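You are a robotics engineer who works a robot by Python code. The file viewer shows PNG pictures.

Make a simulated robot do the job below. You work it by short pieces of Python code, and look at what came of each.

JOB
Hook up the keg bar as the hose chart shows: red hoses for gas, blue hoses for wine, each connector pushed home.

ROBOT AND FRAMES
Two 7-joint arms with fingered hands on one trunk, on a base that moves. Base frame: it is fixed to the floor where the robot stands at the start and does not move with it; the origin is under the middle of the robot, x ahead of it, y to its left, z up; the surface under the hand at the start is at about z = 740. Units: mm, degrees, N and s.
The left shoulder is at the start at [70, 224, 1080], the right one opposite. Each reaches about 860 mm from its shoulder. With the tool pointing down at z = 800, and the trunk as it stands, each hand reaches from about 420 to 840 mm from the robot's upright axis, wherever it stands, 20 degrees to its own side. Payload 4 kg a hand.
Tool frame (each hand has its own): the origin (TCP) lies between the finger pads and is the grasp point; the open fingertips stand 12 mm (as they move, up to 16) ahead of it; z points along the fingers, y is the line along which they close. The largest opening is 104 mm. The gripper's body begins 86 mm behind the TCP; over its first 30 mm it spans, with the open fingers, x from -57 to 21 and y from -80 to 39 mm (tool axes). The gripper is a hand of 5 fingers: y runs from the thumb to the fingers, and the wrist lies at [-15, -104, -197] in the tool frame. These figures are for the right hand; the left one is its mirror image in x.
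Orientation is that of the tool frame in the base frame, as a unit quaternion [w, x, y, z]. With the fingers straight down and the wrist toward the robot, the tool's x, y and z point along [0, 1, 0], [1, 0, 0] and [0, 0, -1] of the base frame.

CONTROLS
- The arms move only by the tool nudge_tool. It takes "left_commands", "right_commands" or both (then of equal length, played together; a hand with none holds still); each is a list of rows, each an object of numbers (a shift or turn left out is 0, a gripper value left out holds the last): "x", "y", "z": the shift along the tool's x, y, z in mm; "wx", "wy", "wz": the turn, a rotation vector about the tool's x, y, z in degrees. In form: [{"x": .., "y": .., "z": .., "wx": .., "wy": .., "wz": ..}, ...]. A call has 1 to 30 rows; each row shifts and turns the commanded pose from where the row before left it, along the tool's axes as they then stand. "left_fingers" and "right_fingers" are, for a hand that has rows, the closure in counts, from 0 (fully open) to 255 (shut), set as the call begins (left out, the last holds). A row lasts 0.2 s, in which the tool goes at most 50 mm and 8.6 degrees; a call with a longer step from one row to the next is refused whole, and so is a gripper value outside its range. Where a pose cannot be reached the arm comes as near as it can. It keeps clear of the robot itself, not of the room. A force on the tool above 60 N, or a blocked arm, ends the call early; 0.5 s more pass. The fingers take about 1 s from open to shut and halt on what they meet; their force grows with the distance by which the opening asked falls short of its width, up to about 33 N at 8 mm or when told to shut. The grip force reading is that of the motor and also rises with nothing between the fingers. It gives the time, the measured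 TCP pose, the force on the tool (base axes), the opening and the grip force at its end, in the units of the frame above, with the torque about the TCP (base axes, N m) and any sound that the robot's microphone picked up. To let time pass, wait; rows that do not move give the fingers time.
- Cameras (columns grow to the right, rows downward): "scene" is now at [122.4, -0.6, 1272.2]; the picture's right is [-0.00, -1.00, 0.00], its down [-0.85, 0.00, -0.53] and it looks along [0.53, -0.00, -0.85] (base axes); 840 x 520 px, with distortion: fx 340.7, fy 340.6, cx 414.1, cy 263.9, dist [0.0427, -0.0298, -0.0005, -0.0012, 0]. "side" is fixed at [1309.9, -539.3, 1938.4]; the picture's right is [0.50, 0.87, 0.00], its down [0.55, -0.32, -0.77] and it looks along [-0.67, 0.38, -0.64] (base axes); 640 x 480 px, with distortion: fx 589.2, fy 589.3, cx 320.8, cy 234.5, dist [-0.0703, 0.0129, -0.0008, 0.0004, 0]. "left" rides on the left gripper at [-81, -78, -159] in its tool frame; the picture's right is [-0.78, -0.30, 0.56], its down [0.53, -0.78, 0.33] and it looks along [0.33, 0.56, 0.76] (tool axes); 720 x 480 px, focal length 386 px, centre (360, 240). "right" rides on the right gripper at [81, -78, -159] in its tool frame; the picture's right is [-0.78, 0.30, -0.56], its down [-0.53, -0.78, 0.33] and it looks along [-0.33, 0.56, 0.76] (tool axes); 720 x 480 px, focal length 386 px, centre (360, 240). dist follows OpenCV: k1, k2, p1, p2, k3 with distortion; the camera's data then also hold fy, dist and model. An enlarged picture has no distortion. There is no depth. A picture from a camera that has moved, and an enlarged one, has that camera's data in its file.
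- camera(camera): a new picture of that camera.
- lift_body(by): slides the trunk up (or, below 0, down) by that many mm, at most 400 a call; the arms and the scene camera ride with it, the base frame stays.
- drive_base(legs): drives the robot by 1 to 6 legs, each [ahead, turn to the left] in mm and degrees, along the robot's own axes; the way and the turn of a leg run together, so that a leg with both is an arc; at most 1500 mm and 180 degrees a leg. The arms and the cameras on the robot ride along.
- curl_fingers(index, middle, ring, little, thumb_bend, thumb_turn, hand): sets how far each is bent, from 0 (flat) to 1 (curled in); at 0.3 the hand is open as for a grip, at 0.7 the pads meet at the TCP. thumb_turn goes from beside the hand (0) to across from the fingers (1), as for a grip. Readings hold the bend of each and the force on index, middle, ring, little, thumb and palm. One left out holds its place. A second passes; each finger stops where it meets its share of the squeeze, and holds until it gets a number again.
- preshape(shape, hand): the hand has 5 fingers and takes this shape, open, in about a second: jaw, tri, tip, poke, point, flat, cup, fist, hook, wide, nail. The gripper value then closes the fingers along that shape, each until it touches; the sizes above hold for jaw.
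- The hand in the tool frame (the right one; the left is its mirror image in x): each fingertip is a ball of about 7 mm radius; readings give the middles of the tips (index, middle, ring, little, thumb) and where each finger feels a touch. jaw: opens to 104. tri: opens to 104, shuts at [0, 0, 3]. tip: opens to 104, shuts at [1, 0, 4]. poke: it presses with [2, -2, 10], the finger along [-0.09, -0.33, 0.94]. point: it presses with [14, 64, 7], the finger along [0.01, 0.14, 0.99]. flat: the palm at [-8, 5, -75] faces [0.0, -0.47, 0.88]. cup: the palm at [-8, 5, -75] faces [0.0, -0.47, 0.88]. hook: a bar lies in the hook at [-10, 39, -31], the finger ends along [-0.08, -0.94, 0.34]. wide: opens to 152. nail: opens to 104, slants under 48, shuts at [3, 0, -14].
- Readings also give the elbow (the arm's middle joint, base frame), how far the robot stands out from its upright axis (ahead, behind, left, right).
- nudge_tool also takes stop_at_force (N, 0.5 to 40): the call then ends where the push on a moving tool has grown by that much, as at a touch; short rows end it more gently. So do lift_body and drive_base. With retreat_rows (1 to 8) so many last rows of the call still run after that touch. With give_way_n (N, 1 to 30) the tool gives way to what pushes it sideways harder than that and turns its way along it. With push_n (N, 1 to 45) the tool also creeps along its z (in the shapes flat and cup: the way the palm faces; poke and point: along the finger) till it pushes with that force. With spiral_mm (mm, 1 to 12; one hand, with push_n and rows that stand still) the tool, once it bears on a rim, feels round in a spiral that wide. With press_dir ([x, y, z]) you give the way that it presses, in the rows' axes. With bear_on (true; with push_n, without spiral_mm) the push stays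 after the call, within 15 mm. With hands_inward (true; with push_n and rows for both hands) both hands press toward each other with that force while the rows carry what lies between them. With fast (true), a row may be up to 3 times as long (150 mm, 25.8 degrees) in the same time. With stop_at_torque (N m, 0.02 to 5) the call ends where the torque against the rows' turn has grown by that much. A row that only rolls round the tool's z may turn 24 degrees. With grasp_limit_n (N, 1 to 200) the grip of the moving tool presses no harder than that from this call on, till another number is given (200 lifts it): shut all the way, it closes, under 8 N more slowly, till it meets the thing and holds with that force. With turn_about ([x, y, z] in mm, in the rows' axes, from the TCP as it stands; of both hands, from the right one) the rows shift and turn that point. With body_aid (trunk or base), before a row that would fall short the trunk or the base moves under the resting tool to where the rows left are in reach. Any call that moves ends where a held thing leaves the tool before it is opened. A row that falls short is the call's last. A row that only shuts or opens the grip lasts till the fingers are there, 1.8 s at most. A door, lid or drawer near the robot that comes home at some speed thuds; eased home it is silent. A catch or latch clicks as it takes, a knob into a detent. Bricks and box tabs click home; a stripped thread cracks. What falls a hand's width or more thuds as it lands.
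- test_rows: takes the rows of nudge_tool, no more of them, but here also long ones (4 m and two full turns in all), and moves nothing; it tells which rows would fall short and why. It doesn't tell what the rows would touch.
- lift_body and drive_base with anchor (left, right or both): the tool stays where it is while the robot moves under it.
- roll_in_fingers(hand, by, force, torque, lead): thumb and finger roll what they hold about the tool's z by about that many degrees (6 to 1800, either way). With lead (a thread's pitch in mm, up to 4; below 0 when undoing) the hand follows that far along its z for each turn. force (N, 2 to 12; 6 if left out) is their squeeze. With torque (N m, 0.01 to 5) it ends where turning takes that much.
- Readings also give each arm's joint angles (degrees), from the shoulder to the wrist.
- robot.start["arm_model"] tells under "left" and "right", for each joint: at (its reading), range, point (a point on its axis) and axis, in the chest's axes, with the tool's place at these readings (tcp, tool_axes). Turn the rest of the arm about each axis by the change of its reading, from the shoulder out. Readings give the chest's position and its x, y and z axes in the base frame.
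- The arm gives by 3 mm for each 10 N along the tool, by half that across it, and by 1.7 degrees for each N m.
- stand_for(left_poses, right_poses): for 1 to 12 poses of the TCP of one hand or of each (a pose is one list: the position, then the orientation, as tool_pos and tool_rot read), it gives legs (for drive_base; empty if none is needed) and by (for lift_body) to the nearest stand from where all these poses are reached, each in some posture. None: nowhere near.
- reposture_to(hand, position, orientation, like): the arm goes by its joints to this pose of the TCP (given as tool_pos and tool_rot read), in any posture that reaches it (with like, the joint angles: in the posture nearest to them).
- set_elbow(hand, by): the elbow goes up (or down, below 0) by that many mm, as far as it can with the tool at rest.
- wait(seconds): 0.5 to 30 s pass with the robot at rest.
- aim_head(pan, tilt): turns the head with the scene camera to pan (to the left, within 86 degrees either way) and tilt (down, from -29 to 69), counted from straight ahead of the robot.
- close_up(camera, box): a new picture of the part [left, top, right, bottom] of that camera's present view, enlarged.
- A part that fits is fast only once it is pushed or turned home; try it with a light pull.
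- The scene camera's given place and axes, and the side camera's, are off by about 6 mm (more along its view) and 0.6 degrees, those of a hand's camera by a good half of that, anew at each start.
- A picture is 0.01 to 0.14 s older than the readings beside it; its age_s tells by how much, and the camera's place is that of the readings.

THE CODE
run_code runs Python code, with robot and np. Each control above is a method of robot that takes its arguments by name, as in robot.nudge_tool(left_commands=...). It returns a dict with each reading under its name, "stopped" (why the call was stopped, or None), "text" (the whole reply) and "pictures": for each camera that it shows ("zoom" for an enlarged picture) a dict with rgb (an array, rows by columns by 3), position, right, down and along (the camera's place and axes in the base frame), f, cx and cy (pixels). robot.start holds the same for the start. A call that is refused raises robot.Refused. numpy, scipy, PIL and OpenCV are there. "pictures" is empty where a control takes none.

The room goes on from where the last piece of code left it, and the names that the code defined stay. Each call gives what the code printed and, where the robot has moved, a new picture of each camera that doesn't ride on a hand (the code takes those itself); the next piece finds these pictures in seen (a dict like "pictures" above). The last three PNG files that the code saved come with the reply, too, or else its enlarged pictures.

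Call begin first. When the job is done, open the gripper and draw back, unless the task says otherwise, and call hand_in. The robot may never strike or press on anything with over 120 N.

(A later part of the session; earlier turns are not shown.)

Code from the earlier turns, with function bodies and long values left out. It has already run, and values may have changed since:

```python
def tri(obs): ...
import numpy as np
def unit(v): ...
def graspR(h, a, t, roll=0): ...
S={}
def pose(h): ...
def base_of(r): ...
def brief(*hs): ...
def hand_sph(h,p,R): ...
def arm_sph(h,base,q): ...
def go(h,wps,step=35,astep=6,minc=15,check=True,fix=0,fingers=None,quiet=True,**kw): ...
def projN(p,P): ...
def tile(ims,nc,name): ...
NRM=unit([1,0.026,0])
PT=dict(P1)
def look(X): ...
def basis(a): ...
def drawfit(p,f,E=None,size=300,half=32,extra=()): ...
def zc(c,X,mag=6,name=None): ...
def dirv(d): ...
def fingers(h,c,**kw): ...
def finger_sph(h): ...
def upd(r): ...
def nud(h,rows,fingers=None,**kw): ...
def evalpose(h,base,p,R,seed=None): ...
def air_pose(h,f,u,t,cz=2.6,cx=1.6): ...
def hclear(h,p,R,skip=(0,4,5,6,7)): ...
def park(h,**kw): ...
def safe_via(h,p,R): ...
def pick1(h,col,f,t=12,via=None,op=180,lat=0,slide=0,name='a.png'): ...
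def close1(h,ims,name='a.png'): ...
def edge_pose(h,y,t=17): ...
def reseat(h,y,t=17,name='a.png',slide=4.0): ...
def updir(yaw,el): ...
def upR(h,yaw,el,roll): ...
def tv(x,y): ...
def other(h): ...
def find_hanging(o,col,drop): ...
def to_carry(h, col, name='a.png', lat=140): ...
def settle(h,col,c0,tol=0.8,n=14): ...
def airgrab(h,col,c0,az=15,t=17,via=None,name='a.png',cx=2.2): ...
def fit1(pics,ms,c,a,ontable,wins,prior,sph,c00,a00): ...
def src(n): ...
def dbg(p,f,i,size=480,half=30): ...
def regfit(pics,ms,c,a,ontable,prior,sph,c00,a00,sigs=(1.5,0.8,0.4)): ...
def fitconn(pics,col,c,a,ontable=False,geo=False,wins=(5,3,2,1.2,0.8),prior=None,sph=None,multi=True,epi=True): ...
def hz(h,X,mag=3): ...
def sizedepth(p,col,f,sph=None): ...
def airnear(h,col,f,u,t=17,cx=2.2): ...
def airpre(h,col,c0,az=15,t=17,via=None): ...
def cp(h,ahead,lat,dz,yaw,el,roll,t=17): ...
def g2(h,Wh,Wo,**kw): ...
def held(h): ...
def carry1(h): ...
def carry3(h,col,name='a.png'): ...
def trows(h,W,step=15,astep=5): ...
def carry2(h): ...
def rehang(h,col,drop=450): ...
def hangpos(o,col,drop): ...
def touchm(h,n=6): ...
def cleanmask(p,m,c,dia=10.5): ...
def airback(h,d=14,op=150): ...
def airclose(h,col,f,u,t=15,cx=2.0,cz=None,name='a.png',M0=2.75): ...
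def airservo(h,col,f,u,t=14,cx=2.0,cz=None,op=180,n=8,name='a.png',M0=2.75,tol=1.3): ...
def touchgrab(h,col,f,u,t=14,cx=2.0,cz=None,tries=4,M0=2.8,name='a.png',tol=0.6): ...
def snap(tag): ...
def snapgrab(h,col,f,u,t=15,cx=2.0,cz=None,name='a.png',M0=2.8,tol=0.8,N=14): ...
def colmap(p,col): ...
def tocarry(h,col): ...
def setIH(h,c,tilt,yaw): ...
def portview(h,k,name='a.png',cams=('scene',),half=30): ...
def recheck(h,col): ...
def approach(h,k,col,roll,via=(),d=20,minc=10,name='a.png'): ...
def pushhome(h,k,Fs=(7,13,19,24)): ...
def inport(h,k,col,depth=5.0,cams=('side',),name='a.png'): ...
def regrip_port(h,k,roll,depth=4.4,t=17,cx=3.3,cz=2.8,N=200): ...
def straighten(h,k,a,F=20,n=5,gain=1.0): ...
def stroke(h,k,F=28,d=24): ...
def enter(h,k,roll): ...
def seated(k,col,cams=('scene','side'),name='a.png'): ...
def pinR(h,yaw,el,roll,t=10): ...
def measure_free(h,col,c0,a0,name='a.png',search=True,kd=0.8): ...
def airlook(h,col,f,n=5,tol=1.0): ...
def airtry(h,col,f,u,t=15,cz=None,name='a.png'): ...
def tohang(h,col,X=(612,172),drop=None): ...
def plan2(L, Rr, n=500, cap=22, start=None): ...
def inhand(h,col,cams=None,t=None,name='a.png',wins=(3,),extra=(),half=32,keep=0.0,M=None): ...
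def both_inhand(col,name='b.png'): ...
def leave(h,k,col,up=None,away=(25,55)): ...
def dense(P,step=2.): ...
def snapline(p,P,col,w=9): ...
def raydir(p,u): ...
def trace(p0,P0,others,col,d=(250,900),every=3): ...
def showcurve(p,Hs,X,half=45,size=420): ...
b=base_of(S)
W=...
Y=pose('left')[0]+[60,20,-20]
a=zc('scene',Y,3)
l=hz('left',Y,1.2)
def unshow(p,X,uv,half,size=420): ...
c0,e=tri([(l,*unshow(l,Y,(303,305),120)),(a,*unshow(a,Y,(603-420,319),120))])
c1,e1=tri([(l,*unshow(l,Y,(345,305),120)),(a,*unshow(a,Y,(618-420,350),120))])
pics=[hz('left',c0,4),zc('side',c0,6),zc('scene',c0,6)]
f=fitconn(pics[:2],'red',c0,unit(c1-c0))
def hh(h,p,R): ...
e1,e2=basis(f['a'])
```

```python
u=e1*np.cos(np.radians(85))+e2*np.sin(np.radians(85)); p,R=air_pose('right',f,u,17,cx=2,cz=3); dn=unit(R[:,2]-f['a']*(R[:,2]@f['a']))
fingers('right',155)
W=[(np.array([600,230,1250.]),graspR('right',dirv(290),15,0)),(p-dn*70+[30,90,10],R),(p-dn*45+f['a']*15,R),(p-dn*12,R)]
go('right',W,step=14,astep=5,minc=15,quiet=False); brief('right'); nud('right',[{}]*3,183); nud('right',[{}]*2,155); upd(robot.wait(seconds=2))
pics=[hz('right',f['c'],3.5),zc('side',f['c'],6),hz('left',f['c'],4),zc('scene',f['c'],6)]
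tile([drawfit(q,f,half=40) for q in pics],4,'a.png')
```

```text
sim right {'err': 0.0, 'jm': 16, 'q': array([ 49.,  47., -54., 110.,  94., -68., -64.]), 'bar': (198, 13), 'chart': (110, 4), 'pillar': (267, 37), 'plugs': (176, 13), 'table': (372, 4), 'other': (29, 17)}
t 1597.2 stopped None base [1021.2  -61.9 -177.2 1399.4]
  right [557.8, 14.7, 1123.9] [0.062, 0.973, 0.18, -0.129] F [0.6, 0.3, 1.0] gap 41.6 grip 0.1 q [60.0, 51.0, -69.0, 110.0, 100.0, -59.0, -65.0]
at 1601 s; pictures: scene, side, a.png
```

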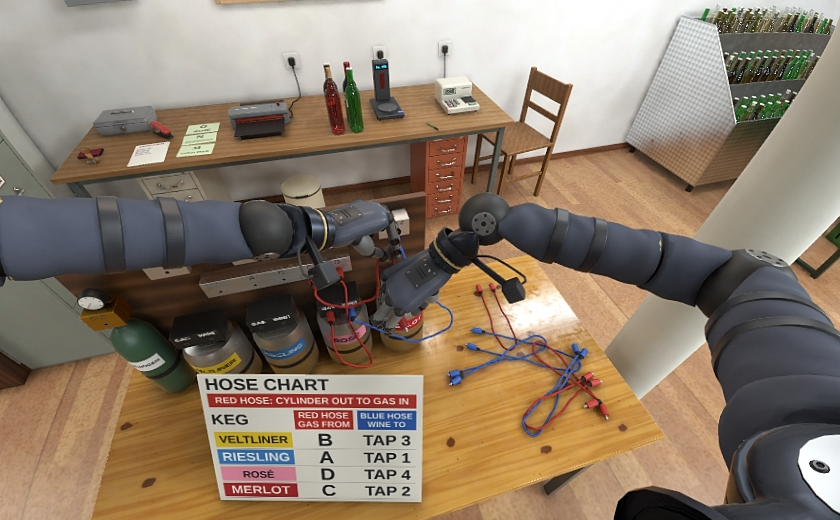

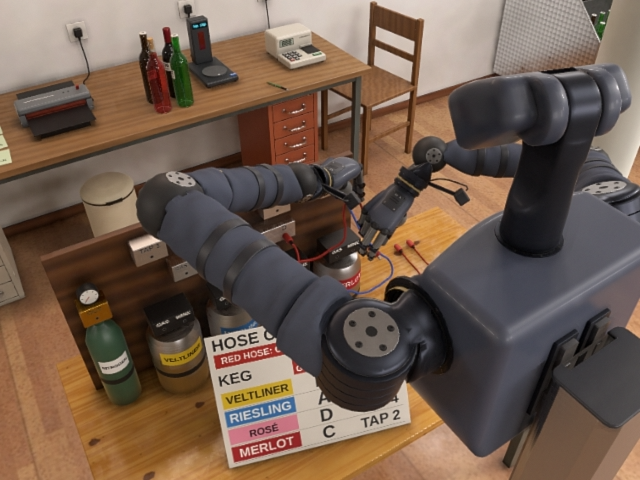

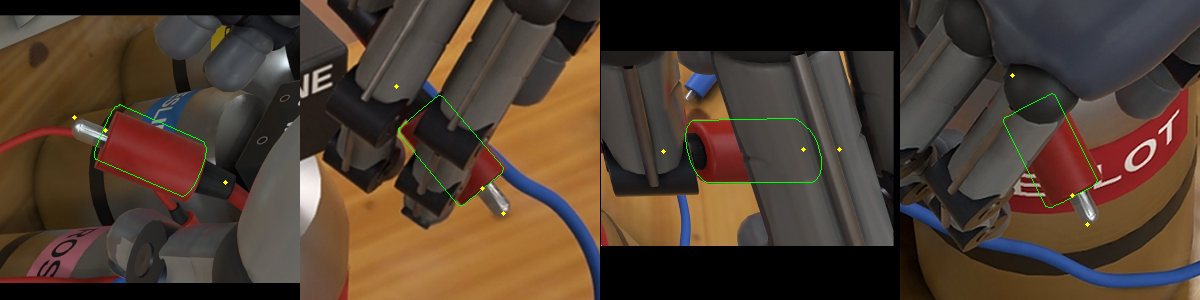

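```python
q=pics[0]; v=unit(f['c']-q['position']); sph=finger_sph('right')
g=fitconn([q],'red',f['c'],f['a'],sph=sph,prior=lambda cc,aa:np.r_[((cc-f['c'])@v)*3,(aa-f['a'])*8],wins=(3,)); d,g2_=sizedepth(q,'red',g,sph)
print(g['c'],g['a'],g['n'],g['rms'],'dz',d,g2_['rms']); p0,R0=pose('right'); print(R0.T@(g['c']-p0),R0.T@g['a'],R0.T@(g['c']-f['c']))
tile([dbg(q,g,0),drawfit(dict(q,rgb=np.dstack([colmap(q,'red')*255]*3)),g,size=480,half=30)],2,'a.png')
```

```text
[ 552.98   15.82 1109.93] [ 0.76  0.27 -0.59] [74] (0.23, 0.073, 0.03, []) dz -2.3743999420618382 0.2
[-1.14 -2.78 14.99] [ 0.94 -0.02  0.34] [-1.09 -1.43  0.13]
at 1601 s; pictures: a.png
```

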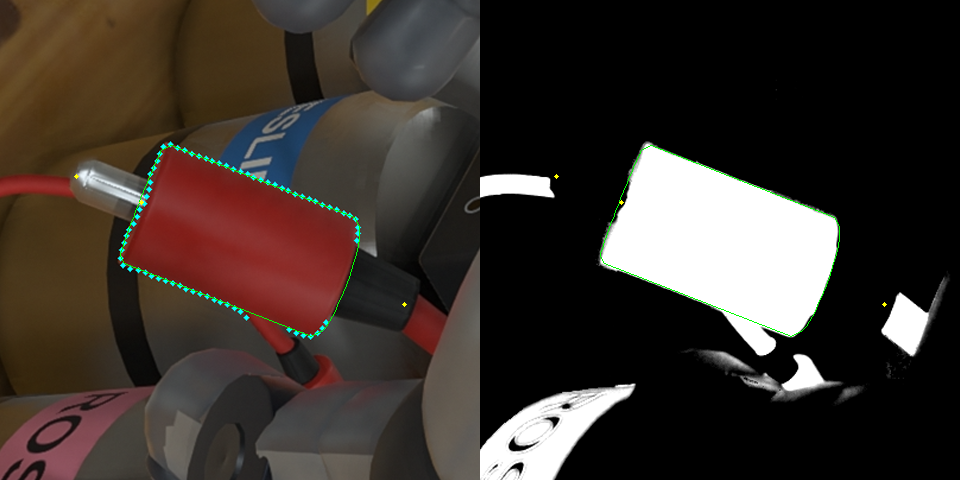

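```python
g['c']=g['c']-v*0.7
print(snapgrab('right','red',g,u,t=17,cz=2.8,M0=3.3,tol=0.7))
```

```text
touch z [5.  1.1 2.2] M 2.74 dz [ 1.6 -3.2 -0.8] dx [-1.1  0.2  0.7] x [ 9.  -9.1  1.1] y [ 5.1  7.1 -9. ] gap 8.7 F [8.1, 5.3, 13.8]
True
at 1606 s; pictures: scene, side, a.png
```

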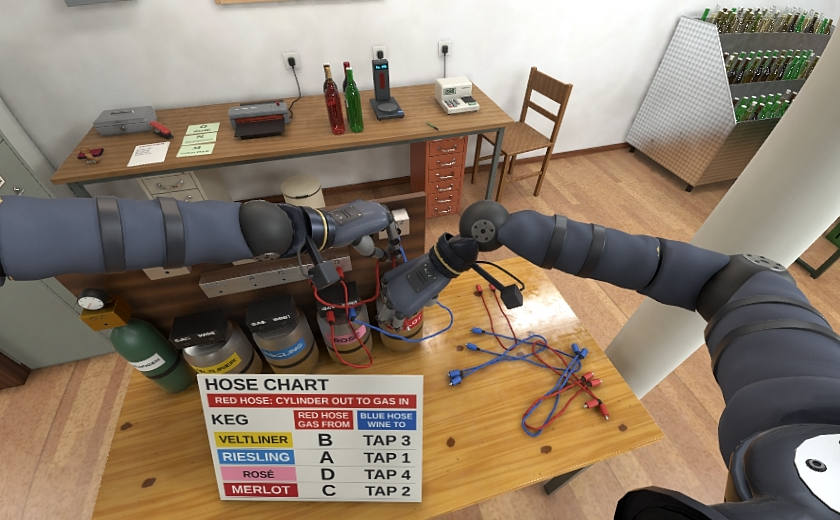

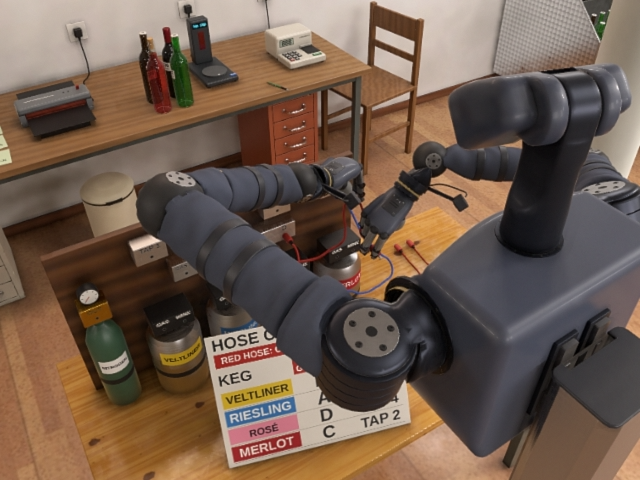

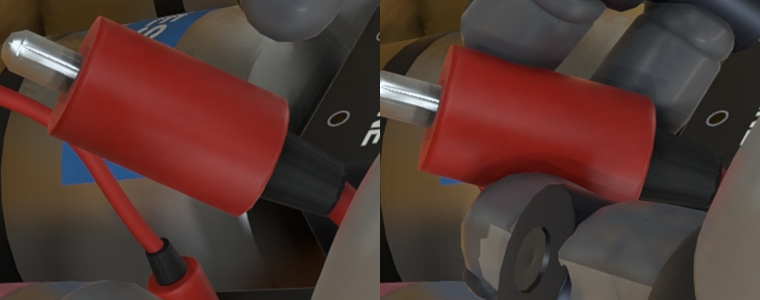

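```python
nud('right',[{}]*4,165); upd(robot.wait(seconds=3))
q=hz('right',g['c'],3.5); v=unit(g['c']-q['position']); g0=dict(g)
g=fitconn([q],'red',g0['c'],g0['a'],sph=finger_sph('right'),prior=lambda cc,aa:np.r_[((cc-g0['c'])@v)*3,(aa-g0['a'])*8],wins=(3,)); print(g['c']-g0['c'],g['a'],g['n'],g['rms'])
print(snapgrab('right','red',g,u,t=12,cx=1.0,cz=3.6,M0=3.4,tol=0.7))
```

```text
[-0.08  0.73 -0.74] [ 0.76  0.25 -0.6 ] [70] (0.21, 0.077, 0.07, [])
   touch z [5.  3.1 2.8] M 3.64 dz [ 0.2 -0.4 -0.1] dx [ 0.1 -0.9  1.5] x [ 8.8 -9.7  0.1] y [ 5.   7.8 -9.1] gap 7.4 F [8.9, 6.4, 15.2]
True
at 1616 s; pictures: scene, side, a.png
```

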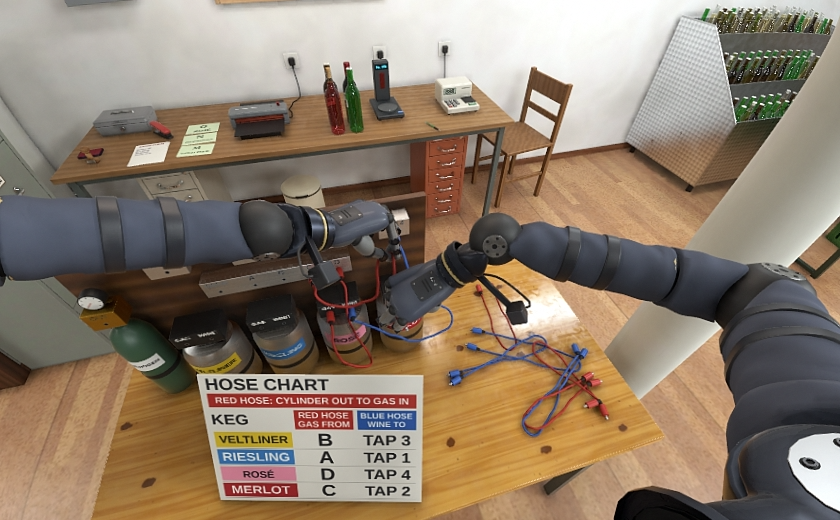

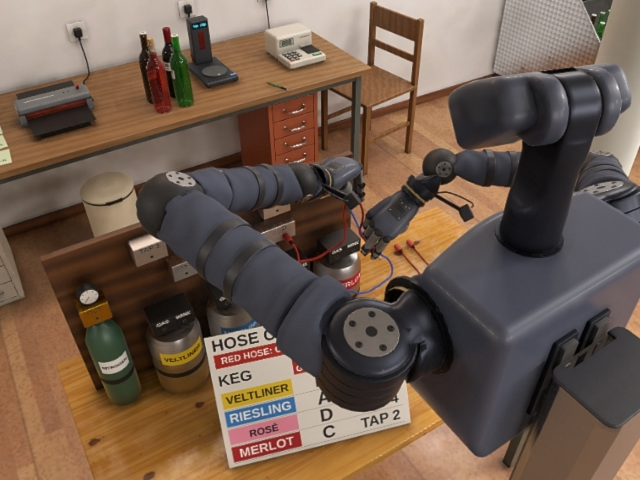

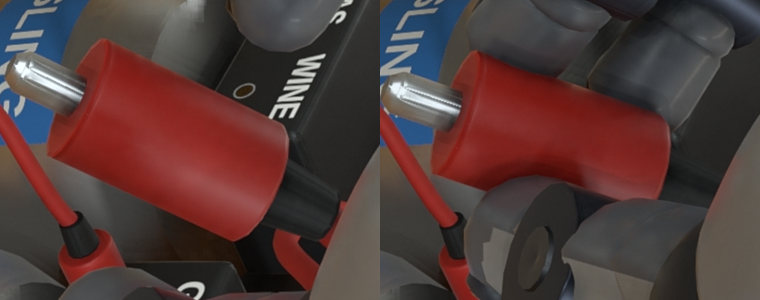

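```python
nud('left',[{}]*4,175); p,R=pose('left')
r=go('left',[(p-R[:,2]*50,R),(p-R[:,2]*90+[0,-60,20],R)],step=10,minc=12,stop_at_force=3); touchm('right',2)
go('left',[(np.array([520,-220,1290.]),graspR('left',dirv(80),10,10)),park('left')],minc=15); brief('left')
look([500,0,1080]); z=zc('scene',[480,0,1080],mag=2.5,name='a.png')
```

```text
STOPPED stopped in row 5 (left hand): the force on the tool changed by as much as was asked; the commanded pose now lies on the row's line, as far along as the tool got
   touch z [4.9 0.9 3. ] M 2.93 dz [-0.2 -2.6  0.1] dx [-0.7  0.1  1.5] x [ 8.  -9.2  0.1] y [ 5.  7. -9.] gap 6.8 F [10.5, 5.0, 15.4]
t 1626.0 stopped None base [1022.2  -62.5 -177.2 1400. ]
  left [562.6, -313.8, 1263.2] [-0.283, 0.875, -0.393, -0.001] F [0.6, 0.3, 0.2] gap 32.5 grip 0.0 q [116.0, 63.0, -107.0, 115.0, 96.0, -78.0, 94.0]
at 1627 s; pictures: scene, side, a.png
```

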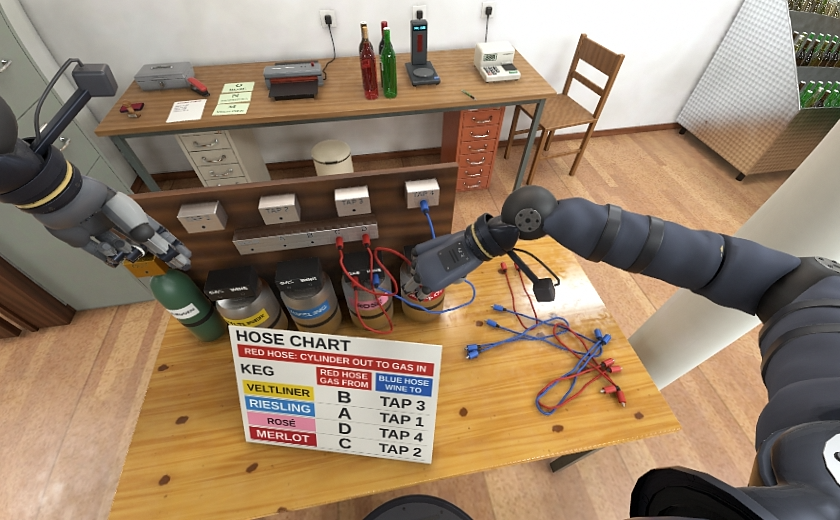

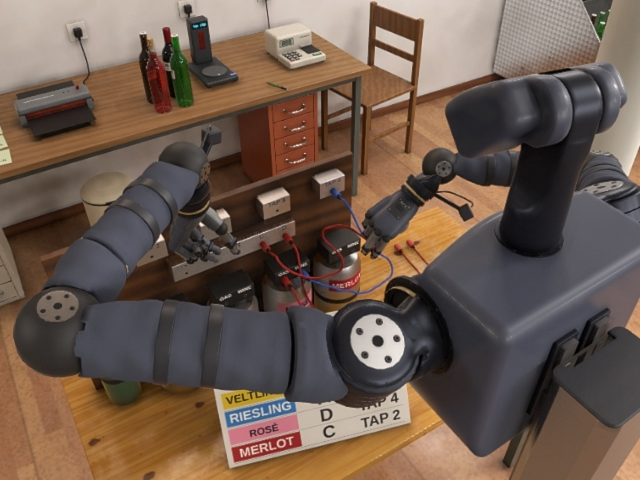

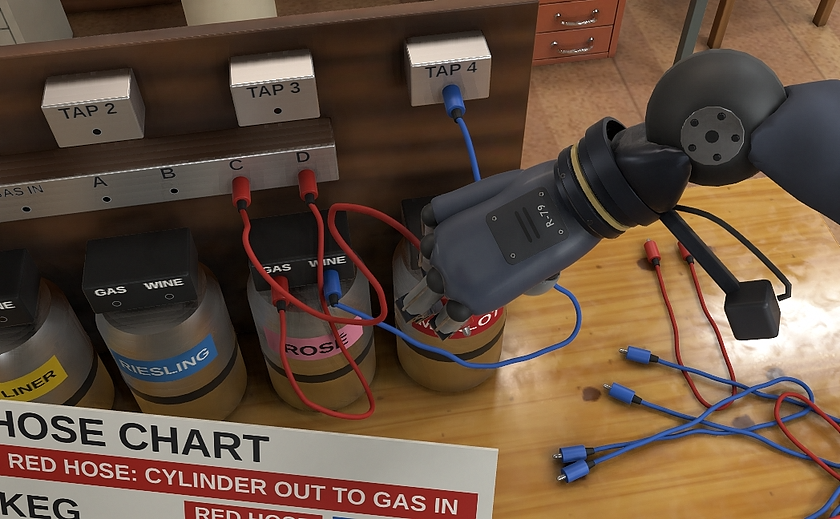

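```python
import os
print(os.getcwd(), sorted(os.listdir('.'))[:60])
for n in ['approach','enter','stroke','leave','inhand','touchm','port_pose','go2','go','graspR','holdR','portview','inport','recheck','setIH']:
    try:
        print(src(n)[1]); print('-----')
    except Exception as e:
        print(n,'ERR',e)
```

```text
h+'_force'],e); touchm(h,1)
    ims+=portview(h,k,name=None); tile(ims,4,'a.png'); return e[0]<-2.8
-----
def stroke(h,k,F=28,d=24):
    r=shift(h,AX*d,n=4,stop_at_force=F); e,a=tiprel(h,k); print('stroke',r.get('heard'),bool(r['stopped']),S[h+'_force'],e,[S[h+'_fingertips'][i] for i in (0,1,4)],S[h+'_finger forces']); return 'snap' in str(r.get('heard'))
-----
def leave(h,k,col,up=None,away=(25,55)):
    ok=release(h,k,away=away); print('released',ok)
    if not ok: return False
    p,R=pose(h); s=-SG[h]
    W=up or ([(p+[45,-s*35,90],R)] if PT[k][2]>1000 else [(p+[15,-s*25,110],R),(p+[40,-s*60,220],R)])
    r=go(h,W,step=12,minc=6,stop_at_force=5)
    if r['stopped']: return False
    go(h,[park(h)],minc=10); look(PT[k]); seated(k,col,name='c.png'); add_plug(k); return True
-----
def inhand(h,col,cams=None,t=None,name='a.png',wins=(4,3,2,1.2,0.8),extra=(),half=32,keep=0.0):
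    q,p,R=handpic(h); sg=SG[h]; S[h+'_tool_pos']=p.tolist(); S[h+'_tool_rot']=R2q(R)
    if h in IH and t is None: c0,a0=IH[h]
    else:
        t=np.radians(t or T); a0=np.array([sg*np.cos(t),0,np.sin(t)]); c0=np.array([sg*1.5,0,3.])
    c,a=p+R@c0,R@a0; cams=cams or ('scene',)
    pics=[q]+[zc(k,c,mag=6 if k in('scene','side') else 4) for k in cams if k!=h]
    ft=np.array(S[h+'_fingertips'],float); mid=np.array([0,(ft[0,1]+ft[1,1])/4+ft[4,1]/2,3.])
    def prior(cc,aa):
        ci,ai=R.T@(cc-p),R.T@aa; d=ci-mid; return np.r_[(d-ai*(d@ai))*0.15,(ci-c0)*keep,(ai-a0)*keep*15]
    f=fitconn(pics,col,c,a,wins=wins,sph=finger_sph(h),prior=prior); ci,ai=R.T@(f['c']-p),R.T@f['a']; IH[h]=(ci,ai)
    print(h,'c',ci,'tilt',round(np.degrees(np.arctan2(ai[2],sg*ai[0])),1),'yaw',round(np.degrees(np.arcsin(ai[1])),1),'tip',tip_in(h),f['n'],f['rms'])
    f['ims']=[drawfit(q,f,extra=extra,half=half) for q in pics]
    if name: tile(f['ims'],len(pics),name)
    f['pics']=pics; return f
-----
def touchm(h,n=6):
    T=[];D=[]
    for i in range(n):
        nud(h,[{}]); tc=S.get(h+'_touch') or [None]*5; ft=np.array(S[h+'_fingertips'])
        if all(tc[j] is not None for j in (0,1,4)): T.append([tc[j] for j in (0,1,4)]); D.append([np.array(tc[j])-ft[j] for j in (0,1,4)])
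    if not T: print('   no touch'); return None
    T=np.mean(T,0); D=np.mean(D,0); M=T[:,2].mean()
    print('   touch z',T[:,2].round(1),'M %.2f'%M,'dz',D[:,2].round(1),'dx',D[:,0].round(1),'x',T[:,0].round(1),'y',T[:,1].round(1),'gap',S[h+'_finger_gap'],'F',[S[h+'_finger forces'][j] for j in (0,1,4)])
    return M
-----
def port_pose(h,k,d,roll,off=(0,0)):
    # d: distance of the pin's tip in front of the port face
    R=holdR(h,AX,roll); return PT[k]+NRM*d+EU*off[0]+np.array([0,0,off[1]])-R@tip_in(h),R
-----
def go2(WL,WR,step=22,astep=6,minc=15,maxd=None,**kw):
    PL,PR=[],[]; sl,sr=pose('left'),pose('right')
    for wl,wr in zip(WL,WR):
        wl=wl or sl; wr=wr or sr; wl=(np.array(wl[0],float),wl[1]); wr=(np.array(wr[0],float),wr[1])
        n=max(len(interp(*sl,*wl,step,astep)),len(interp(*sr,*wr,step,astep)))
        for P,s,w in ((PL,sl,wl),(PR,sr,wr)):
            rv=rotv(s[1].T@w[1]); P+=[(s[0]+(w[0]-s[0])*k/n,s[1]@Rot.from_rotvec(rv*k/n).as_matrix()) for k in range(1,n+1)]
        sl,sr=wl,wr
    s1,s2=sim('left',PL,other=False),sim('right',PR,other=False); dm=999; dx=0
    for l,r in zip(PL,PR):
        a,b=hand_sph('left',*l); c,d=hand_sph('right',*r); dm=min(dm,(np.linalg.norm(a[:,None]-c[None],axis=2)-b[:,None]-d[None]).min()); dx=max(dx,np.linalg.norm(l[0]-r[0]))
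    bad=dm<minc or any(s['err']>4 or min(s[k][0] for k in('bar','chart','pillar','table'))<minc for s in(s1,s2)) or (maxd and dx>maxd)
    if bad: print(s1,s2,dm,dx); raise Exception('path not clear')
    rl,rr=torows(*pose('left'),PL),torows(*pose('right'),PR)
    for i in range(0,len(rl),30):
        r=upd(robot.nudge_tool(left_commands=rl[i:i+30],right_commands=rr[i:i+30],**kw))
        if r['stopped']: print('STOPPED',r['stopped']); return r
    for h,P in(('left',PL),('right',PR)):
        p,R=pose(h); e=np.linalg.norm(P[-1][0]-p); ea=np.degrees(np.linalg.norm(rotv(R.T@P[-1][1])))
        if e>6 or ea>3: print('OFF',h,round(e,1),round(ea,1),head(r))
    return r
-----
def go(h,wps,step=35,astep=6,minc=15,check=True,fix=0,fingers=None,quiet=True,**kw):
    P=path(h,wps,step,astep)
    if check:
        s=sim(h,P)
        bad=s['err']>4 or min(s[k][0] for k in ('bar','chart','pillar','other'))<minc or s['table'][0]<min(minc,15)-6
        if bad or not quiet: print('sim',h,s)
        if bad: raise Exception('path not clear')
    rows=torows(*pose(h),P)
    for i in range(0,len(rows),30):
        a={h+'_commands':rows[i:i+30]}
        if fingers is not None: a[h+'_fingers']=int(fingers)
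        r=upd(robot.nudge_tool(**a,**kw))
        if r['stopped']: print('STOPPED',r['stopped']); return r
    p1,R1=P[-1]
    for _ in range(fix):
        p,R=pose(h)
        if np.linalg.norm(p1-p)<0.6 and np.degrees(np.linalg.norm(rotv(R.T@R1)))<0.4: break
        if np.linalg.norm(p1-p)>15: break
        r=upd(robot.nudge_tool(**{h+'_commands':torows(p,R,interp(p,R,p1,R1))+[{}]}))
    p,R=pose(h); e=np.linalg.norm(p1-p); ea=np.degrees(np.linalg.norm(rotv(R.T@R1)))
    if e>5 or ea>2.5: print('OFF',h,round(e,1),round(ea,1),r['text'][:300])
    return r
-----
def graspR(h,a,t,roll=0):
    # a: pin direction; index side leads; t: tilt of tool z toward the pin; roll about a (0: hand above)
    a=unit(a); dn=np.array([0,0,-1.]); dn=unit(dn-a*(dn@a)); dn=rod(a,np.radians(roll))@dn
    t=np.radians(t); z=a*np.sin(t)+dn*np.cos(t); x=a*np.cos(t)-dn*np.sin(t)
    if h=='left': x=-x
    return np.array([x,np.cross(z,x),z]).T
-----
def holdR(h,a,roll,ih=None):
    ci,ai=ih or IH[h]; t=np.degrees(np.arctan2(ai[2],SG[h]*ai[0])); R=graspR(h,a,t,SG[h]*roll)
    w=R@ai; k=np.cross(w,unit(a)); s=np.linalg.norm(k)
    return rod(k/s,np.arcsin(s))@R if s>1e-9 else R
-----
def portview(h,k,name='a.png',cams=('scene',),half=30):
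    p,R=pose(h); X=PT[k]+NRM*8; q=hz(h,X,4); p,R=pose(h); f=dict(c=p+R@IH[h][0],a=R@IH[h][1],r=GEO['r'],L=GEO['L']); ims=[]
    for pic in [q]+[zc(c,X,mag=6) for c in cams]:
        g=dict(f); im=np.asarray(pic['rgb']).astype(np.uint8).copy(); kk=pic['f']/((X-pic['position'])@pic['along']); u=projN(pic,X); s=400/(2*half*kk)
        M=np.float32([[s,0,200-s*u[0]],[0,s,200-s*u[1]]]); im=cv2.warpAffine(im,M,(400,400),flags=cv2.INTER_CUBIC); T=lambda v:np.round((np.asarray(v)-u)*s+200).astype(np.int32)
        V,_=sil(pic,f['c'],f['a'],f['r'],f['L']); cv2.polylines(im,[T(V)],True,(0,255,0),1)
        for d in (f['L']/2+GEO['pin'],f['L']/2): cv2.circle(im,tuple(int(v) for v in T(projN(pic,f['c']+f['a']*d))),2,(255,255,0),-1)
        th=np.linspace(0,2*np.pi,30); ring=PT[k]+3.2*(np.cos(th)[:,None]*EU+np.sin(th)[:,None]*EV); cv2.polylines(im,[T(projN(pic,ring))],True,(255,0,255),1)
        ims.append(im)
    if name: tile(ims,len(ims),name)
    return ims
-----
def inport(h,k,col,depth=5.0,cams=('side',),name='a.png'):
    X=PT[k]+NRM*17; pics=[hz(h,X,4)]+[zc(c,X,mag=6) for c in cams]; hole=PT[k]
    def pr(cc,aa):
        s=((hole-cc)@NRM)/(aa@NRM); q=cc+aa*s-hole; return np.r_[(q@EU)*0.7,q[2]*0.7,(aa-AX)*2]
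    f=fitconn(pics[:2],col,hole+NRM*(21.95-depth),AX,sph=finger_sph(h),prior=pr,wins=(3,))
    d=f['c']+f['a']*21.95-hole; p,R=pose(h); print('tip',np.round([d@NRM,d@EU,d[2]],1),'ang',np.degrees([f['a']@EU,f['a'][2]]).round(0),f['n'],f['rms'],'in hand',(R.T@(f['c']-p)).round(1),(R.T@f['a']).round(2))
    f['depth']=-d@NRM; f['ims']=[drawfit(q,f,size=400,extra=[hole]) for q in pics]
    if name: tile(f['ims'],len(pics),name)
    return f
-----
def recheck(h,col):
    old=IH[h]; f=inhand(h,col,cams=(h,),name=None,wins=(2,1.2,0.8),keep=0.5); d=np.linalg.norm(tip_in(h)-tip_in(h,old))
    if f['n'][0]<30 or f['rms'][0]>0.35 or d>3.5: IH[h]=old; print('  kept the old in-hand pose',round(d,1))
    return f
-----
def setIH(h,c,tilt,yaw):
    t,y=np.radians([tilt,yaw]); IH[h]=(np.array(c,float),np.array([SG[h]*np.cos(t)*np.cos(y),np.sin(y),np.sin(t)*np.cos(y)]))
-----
at 1627 s; pictures: none, as the robot has not moved
```

```python
for n in ['approach','enter','tiprel','release','regrip_port','seated','add_plug','park','hclear','sim']:
    try:
        print(src(n)[1]); print('-----')
    except Exception as e:
        print(n,'ERR',e)
```

```text
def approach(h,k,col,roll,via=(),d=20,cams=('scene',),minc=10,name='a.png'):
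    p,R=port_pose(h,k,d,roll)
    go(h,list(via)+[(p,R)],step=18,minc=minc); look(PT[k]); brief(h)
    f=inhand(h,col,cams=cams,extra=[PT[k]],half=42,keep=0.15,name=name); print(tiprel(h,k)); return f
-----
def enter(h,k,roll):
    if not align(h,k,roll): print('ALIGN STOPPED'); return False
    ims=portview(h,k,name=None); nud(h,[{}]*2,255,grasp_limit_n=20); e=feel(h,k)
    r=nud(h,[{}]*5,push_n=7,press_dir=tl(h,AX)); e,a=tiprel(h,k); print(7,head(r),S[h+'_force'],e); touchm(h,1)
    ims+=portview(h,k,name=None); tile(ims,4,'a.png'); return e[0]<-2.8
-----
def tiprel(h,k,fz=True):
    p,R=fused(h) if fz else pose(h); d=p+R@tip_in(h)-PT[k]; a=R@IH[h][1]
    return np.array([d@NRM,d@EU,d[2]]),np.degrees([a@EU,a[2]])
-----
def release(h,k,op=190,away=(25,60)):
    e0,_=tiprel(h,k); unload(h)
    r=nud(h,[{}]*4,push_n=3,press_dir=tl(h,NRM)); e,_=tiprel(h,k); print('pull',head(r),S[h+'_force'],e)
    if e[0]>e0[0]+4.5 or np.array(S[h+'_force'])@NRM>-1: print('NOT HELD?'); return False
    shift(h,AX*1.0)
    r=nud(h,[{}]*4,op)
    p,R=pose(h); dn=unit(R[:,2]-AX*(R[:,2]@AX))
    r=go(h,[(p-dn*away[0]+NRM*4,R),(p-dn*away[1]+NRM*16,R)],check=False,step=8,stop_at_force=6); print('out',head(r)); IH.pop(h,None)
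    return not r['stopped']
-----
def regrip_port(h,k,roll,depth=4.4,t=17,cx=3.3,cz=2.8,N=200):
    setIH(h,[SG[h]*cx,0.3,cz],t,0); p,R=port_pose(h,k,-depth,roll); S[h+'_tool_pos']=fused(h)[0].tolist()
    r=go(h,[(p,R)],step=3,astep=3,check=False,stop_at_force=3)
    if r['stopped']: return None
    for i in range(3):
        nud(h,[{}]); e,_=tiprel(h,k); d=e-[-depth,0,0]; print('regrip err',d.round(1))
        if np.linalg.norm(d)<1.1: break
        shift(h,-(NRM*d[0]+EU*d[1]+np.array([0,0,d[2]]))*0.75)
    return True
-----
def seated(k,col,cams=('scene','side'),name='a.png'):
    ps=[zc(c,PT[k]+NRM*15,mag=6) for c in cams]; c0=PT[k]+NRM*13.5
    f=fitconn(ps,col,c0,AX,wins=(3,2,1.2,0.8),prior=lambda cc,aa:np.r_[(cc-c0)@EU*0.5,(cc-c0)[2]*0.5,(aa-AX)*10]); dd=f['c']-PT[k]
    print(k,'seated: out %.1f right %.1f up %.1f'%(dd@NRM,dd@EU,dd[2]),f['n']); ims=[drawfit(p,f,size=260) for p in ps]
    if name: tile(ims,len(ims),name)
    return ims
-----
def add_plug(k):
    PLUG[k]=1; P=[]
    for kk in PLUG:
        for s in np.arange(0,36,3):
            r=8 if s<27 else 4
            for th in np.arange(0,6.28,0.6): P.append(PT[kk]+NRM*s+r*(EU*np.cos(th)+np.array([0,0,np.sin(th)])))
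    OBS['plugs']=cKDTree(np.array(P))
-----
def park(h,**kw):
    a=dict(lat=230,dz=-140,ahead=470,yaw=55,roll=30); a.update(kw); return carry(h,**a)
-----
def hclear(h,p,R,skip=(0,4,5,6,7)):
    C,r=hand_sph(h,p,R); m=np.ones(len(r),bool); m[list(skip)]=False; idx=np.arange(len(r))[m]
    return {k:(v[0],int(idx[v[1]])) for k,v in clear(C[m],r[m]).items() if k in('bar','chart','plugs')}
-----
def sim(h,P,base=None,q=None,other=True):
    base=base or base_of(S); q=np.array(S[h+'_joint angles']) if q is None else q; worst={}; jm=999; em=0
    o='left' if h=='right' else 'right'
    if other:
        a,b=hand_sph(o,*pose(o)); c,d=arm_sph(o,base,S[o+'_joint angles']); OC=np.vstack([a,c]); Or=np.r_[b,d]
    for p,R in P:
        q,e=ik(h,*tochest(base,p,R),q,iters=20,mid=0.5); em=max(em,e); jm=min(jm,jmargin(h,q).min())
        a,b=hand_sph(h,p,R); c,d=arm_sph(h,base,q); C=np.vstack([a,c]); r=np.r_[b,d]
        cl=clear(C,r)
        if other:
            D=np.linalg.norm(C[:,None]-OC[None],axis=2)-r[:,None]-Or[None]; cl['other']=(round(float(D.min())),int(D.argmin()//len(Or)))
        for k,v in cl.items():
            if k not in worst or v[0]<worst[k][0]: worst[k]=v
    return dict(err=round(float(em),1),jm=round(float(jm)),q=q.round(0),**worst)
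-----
at 1627 s; pictures: none, as the robot has not moved
```

```python
for n in ['airpre','airtry','snapgrab','airback','tocarry','tohang','measure_free','hangpos']:
    try:
        print(src(n)[1]); print('-----')
    except Exception as e:
        print(n,'ERR',e)
```

```text
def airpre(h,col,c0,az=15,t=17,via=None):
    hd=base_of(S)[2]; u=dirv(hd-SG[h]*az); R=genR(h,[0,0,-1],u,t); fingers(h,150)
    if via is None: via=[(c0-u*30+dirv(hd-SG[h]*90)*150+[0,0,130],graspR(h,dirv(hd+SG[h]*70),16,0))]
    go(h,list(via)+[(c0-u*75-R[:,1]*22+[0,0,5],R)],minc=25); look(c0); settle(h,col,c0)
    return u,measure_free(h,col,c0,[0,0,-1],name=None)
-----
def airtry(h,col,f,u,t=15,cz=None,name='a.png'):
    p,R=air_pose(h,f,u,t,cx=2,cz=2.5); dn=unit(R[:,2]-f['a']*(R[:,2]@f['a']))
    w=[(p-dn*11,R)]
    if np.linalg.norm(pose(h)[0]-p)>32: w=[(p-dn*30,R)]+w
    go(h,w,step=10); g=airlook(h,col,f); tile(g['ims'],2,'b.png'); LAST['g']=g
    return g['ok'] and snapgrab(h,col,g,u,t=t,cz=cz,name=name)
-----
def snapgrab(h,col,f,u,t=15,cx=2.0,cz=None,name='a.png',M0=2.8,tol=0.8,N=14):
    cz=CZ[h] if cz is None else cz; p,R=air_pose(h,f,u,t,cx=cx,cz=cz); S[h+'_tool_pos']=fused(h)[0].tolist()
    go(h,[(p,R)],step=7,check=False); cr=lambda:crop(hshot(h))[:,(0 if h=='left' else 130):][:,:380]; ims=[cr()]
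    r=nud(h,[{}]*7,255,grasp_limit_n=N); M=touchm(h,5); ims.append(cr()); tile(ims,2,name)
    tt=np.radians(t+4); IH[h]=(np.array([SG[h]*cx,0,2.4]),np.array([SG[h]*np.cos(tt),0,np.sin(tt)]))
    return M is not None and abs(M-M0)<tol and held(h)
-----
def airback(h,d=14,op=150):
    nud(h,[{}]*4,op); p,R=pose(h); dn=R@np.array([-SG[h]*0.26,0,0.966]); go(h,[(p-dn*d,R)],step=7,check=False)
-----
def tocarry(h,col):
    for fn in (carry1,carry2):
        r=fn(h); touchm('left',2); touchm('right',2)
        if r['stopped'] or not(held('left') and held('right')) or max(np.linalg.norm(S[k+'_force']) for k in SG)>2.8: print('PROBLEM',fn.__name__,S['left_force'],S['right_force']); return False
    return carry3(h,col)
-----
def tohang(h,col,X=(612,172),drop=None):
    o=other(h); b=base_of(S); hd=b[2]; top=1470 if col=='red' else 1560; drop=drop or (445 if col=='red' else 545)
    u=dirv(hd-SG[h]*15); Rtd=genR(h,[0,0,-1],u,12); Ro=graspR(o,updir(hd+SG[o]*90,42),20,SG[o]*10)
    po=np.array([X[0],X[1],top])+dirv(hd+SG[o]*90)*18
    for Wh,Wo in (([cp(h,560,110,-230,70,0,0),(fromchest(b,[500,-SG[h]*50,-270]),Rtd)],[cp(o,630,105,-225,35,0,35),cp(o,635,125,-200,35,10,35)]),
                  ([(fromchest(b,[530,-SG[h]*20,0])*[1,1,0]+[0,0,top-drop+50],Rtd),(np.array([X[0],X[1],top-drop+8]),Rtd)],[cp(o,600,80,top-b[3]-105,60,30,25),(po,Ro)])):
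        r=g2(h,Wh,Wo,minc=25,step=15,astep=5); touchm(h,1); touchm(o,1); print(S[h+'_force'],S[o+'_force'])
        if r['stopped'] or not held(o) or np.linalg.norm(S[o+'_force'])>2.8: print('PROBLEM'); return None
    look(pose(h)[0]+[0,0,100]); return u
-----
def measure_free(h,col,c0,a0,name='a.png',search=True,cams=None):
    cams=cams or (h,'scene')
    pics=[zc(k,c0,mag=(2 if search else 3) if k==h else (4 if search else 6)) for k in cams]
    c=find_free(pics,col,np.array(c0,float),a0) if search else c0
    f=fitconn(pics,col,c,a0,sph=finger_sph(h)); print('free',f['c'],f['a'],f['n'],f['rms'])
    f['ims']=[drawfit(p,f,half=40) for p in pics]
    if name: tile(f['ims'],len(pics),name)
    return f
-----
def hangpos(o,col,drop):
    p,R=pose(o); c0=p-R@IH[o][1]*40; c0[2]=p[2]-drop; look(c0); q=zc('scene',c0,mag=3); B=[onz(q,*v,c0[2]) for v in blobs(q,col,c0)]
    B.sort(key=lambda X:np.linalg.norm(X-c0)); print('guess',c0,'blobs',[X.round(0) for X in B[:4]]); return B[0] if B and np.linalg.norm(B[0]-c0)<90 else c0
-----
at 1627 s; pictures: none, as the robot has not moved
```

```python
for n in ['look','cam','zc','hz','tile','cp','g2','carry','carry1','carry2','carry3','both_inhand','plan2','stand','evalpose','feel','align']:
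    try:
        print(src(n)[1]); print('-----')
    except Exception as e:
        print(n,'ERR',e)
```

```text
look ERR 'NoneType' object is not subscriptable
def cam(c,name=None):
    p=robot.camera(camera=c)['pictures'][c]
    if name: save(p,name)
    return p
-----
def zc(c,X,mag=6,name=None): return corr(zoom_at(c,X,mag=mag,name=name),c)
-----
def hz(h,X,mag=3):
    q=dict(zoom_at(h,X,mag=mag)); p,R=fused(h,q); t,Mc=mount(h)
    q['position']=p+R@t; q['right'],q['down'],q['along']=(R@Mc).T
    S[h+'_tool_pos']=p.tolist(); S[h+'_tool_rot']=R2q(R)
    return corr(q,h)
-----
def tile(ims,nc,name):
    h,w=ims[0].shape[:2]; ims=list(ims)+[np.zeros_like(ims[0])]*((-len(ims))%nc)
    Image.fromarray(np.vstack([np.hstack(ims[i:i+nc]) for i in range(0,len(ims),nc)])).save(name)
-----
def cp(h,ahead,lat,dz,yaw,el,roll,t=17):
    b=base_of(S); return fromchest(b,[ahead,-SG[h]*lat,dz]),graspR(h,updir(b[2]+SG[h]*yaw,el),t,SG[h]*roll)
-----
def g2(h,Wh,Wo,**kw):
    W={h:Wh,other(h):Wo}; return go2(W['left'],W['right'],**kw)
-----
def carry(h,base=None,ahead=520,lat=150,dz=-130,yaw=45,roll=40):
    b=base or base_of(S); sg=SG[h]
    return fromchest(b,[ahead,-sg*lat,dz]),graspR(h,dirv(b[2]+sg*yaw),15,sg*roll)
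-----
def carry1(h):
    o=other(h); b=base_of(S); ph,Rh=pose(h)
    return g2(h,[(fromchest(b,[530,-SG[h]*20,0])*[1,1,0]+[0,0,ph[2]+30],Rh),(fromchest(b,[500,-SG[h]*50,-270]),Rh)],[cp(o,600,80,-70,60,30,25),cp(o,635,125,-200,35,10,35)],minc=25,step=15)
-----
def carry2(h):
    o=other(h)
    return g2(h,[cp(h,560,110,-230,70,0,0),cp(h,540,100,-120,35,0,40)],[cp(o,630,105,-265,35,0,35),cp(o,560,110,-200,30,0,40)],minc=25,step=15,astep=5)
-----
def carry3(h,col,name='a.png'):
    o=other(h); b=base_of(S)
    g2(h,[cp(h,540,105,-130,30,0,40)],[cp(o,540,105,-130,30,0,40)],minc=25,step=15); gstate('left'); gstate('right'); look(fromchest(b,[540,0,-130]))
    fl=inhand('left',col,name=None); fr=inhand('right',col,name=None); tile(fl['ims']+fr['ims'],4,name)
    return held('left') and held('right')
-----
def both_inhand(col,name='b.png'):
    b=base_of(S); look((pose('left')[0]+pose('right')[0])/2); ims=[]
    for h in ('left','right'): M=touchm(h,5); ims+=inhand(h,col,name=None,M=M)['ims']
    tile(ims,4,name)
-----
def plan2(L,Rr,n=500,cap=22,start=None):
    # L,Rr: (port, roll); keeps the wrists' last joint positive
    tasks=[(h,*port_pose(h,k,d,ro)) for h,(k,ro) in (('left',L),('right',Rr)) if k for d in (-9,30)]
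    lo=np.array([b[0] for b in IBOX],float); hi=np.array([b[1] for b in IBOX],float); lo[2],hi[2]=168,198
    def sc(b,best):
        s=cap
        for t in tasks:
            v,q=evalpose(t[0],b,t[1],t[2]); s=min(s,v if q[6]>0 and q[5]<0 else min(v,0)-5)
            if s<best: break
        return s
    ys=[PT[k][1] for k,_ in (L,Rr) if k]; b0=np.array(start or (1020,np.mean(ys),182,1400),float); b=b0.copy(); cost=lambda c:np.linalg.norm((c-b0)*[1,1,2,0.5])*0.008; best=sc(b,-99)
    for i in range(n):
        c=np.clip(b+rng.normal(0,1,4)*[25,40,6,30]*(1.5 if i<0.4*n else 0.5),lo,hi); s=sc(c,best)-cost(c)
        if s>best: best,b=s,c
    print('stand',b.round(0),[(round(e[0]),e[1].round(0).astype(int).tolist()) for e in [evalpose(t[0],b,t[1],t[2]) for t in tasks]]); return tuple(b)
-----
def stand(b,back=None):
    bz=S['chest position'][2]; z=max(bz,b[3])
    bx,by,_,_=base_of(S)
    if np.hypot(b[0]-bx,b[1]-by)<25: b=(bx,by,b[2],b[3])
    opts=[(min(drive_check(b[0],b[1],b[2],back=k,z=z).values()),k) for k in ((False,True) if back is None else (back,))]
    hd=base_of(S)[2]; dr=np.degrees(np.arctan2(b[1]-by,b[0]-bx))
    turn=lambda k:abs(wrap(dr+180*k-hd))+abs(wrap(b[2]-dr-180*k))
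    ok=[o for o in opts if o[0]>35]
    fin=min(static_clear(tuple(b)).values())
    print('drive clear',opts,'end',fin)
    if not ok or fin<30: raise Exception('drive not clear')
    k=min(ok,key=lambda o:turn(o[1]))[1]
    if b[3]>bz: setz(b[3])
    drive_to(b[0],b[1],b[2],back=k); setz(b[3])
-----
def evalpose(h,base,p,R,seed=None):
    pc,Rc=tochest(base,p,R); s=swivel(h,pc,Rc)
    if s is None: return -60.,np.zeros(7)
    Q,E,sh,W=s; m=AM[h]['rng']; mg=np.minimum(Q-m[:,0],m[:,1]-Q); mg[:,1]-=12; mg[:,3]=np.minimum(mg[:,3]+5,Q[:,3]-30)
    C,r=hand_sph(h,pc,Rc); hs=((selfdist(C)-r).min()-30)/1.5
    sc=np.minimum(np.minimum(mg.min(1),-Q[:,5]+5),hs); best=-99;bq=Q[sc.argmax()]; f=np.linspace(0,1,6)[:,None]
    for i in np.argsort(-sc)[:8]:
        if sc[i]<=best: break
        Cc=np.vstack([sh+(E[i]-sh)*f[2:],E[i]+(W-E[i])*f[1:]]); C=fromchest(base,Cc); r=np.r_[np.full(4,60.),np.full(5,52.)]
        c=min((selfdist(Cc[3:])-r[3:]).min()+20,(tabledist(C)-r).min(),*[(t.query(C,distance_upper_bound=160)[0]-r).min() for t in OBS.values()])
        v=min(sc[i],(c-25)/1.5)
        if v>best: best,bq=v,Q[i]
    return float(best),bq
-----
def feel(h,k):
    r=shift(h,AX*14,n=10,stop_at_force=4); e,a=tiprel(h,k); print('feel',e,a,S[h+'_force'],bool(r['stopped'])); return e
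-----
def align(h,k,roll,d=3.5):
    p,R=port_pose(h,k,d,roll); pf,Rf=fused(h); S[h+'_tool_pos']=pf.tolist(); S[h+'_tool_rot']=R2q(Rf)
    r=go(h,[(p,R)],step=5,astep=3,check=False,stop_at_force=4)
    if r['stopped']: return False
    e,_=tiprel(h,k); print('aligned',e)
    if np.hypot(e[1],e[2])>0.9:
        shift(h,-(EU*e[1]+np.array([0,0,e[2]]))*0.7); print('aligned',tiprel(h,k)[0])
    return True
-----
at 1627 s; pictures: none, as the robot has not moved
```

```python
look(np.array([450,30,1050.]))
brief('right'); print(base_of(S)); touchm('right',3)
from PIL import Image
a=robot.camera(camera='scene')['pictures']['scene']['rgb']; b=robot.camera(camera='side')['pictures']['side']['rgb']
Image.fromarray(np.asarray(a).astype(np.uint8)).resize((1680,1040)).save('a.png')
```

```text
t 1628.1 stopped None base [1022.1  -62.  -177.2 1399.9]
  right [553.3, 15.4, 1114.4] [0.076, 0.96, 0.176, -0.205] F [-0.3, -0.2, -1.5] gap 5.9 grip 13.9 q [56.0, 54.0, -68.0, 114.0, 94.0, -50.0, -69.0]
(1022.1, -62.0, -177.24861522249353, 1399.9)
   touch z [5.3 1.8 3. ] M 3.34 dz [ 0.2 -2.   0.1] dx [-0.5  1.   1.1] x [ 8.2 -8.1 -0.3] y [ 4.8  7.1 -8.7] gap 6.4 F [10.5, 4.6, 14.6]
at 1629 s; pictures: scene, side, a.png
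```

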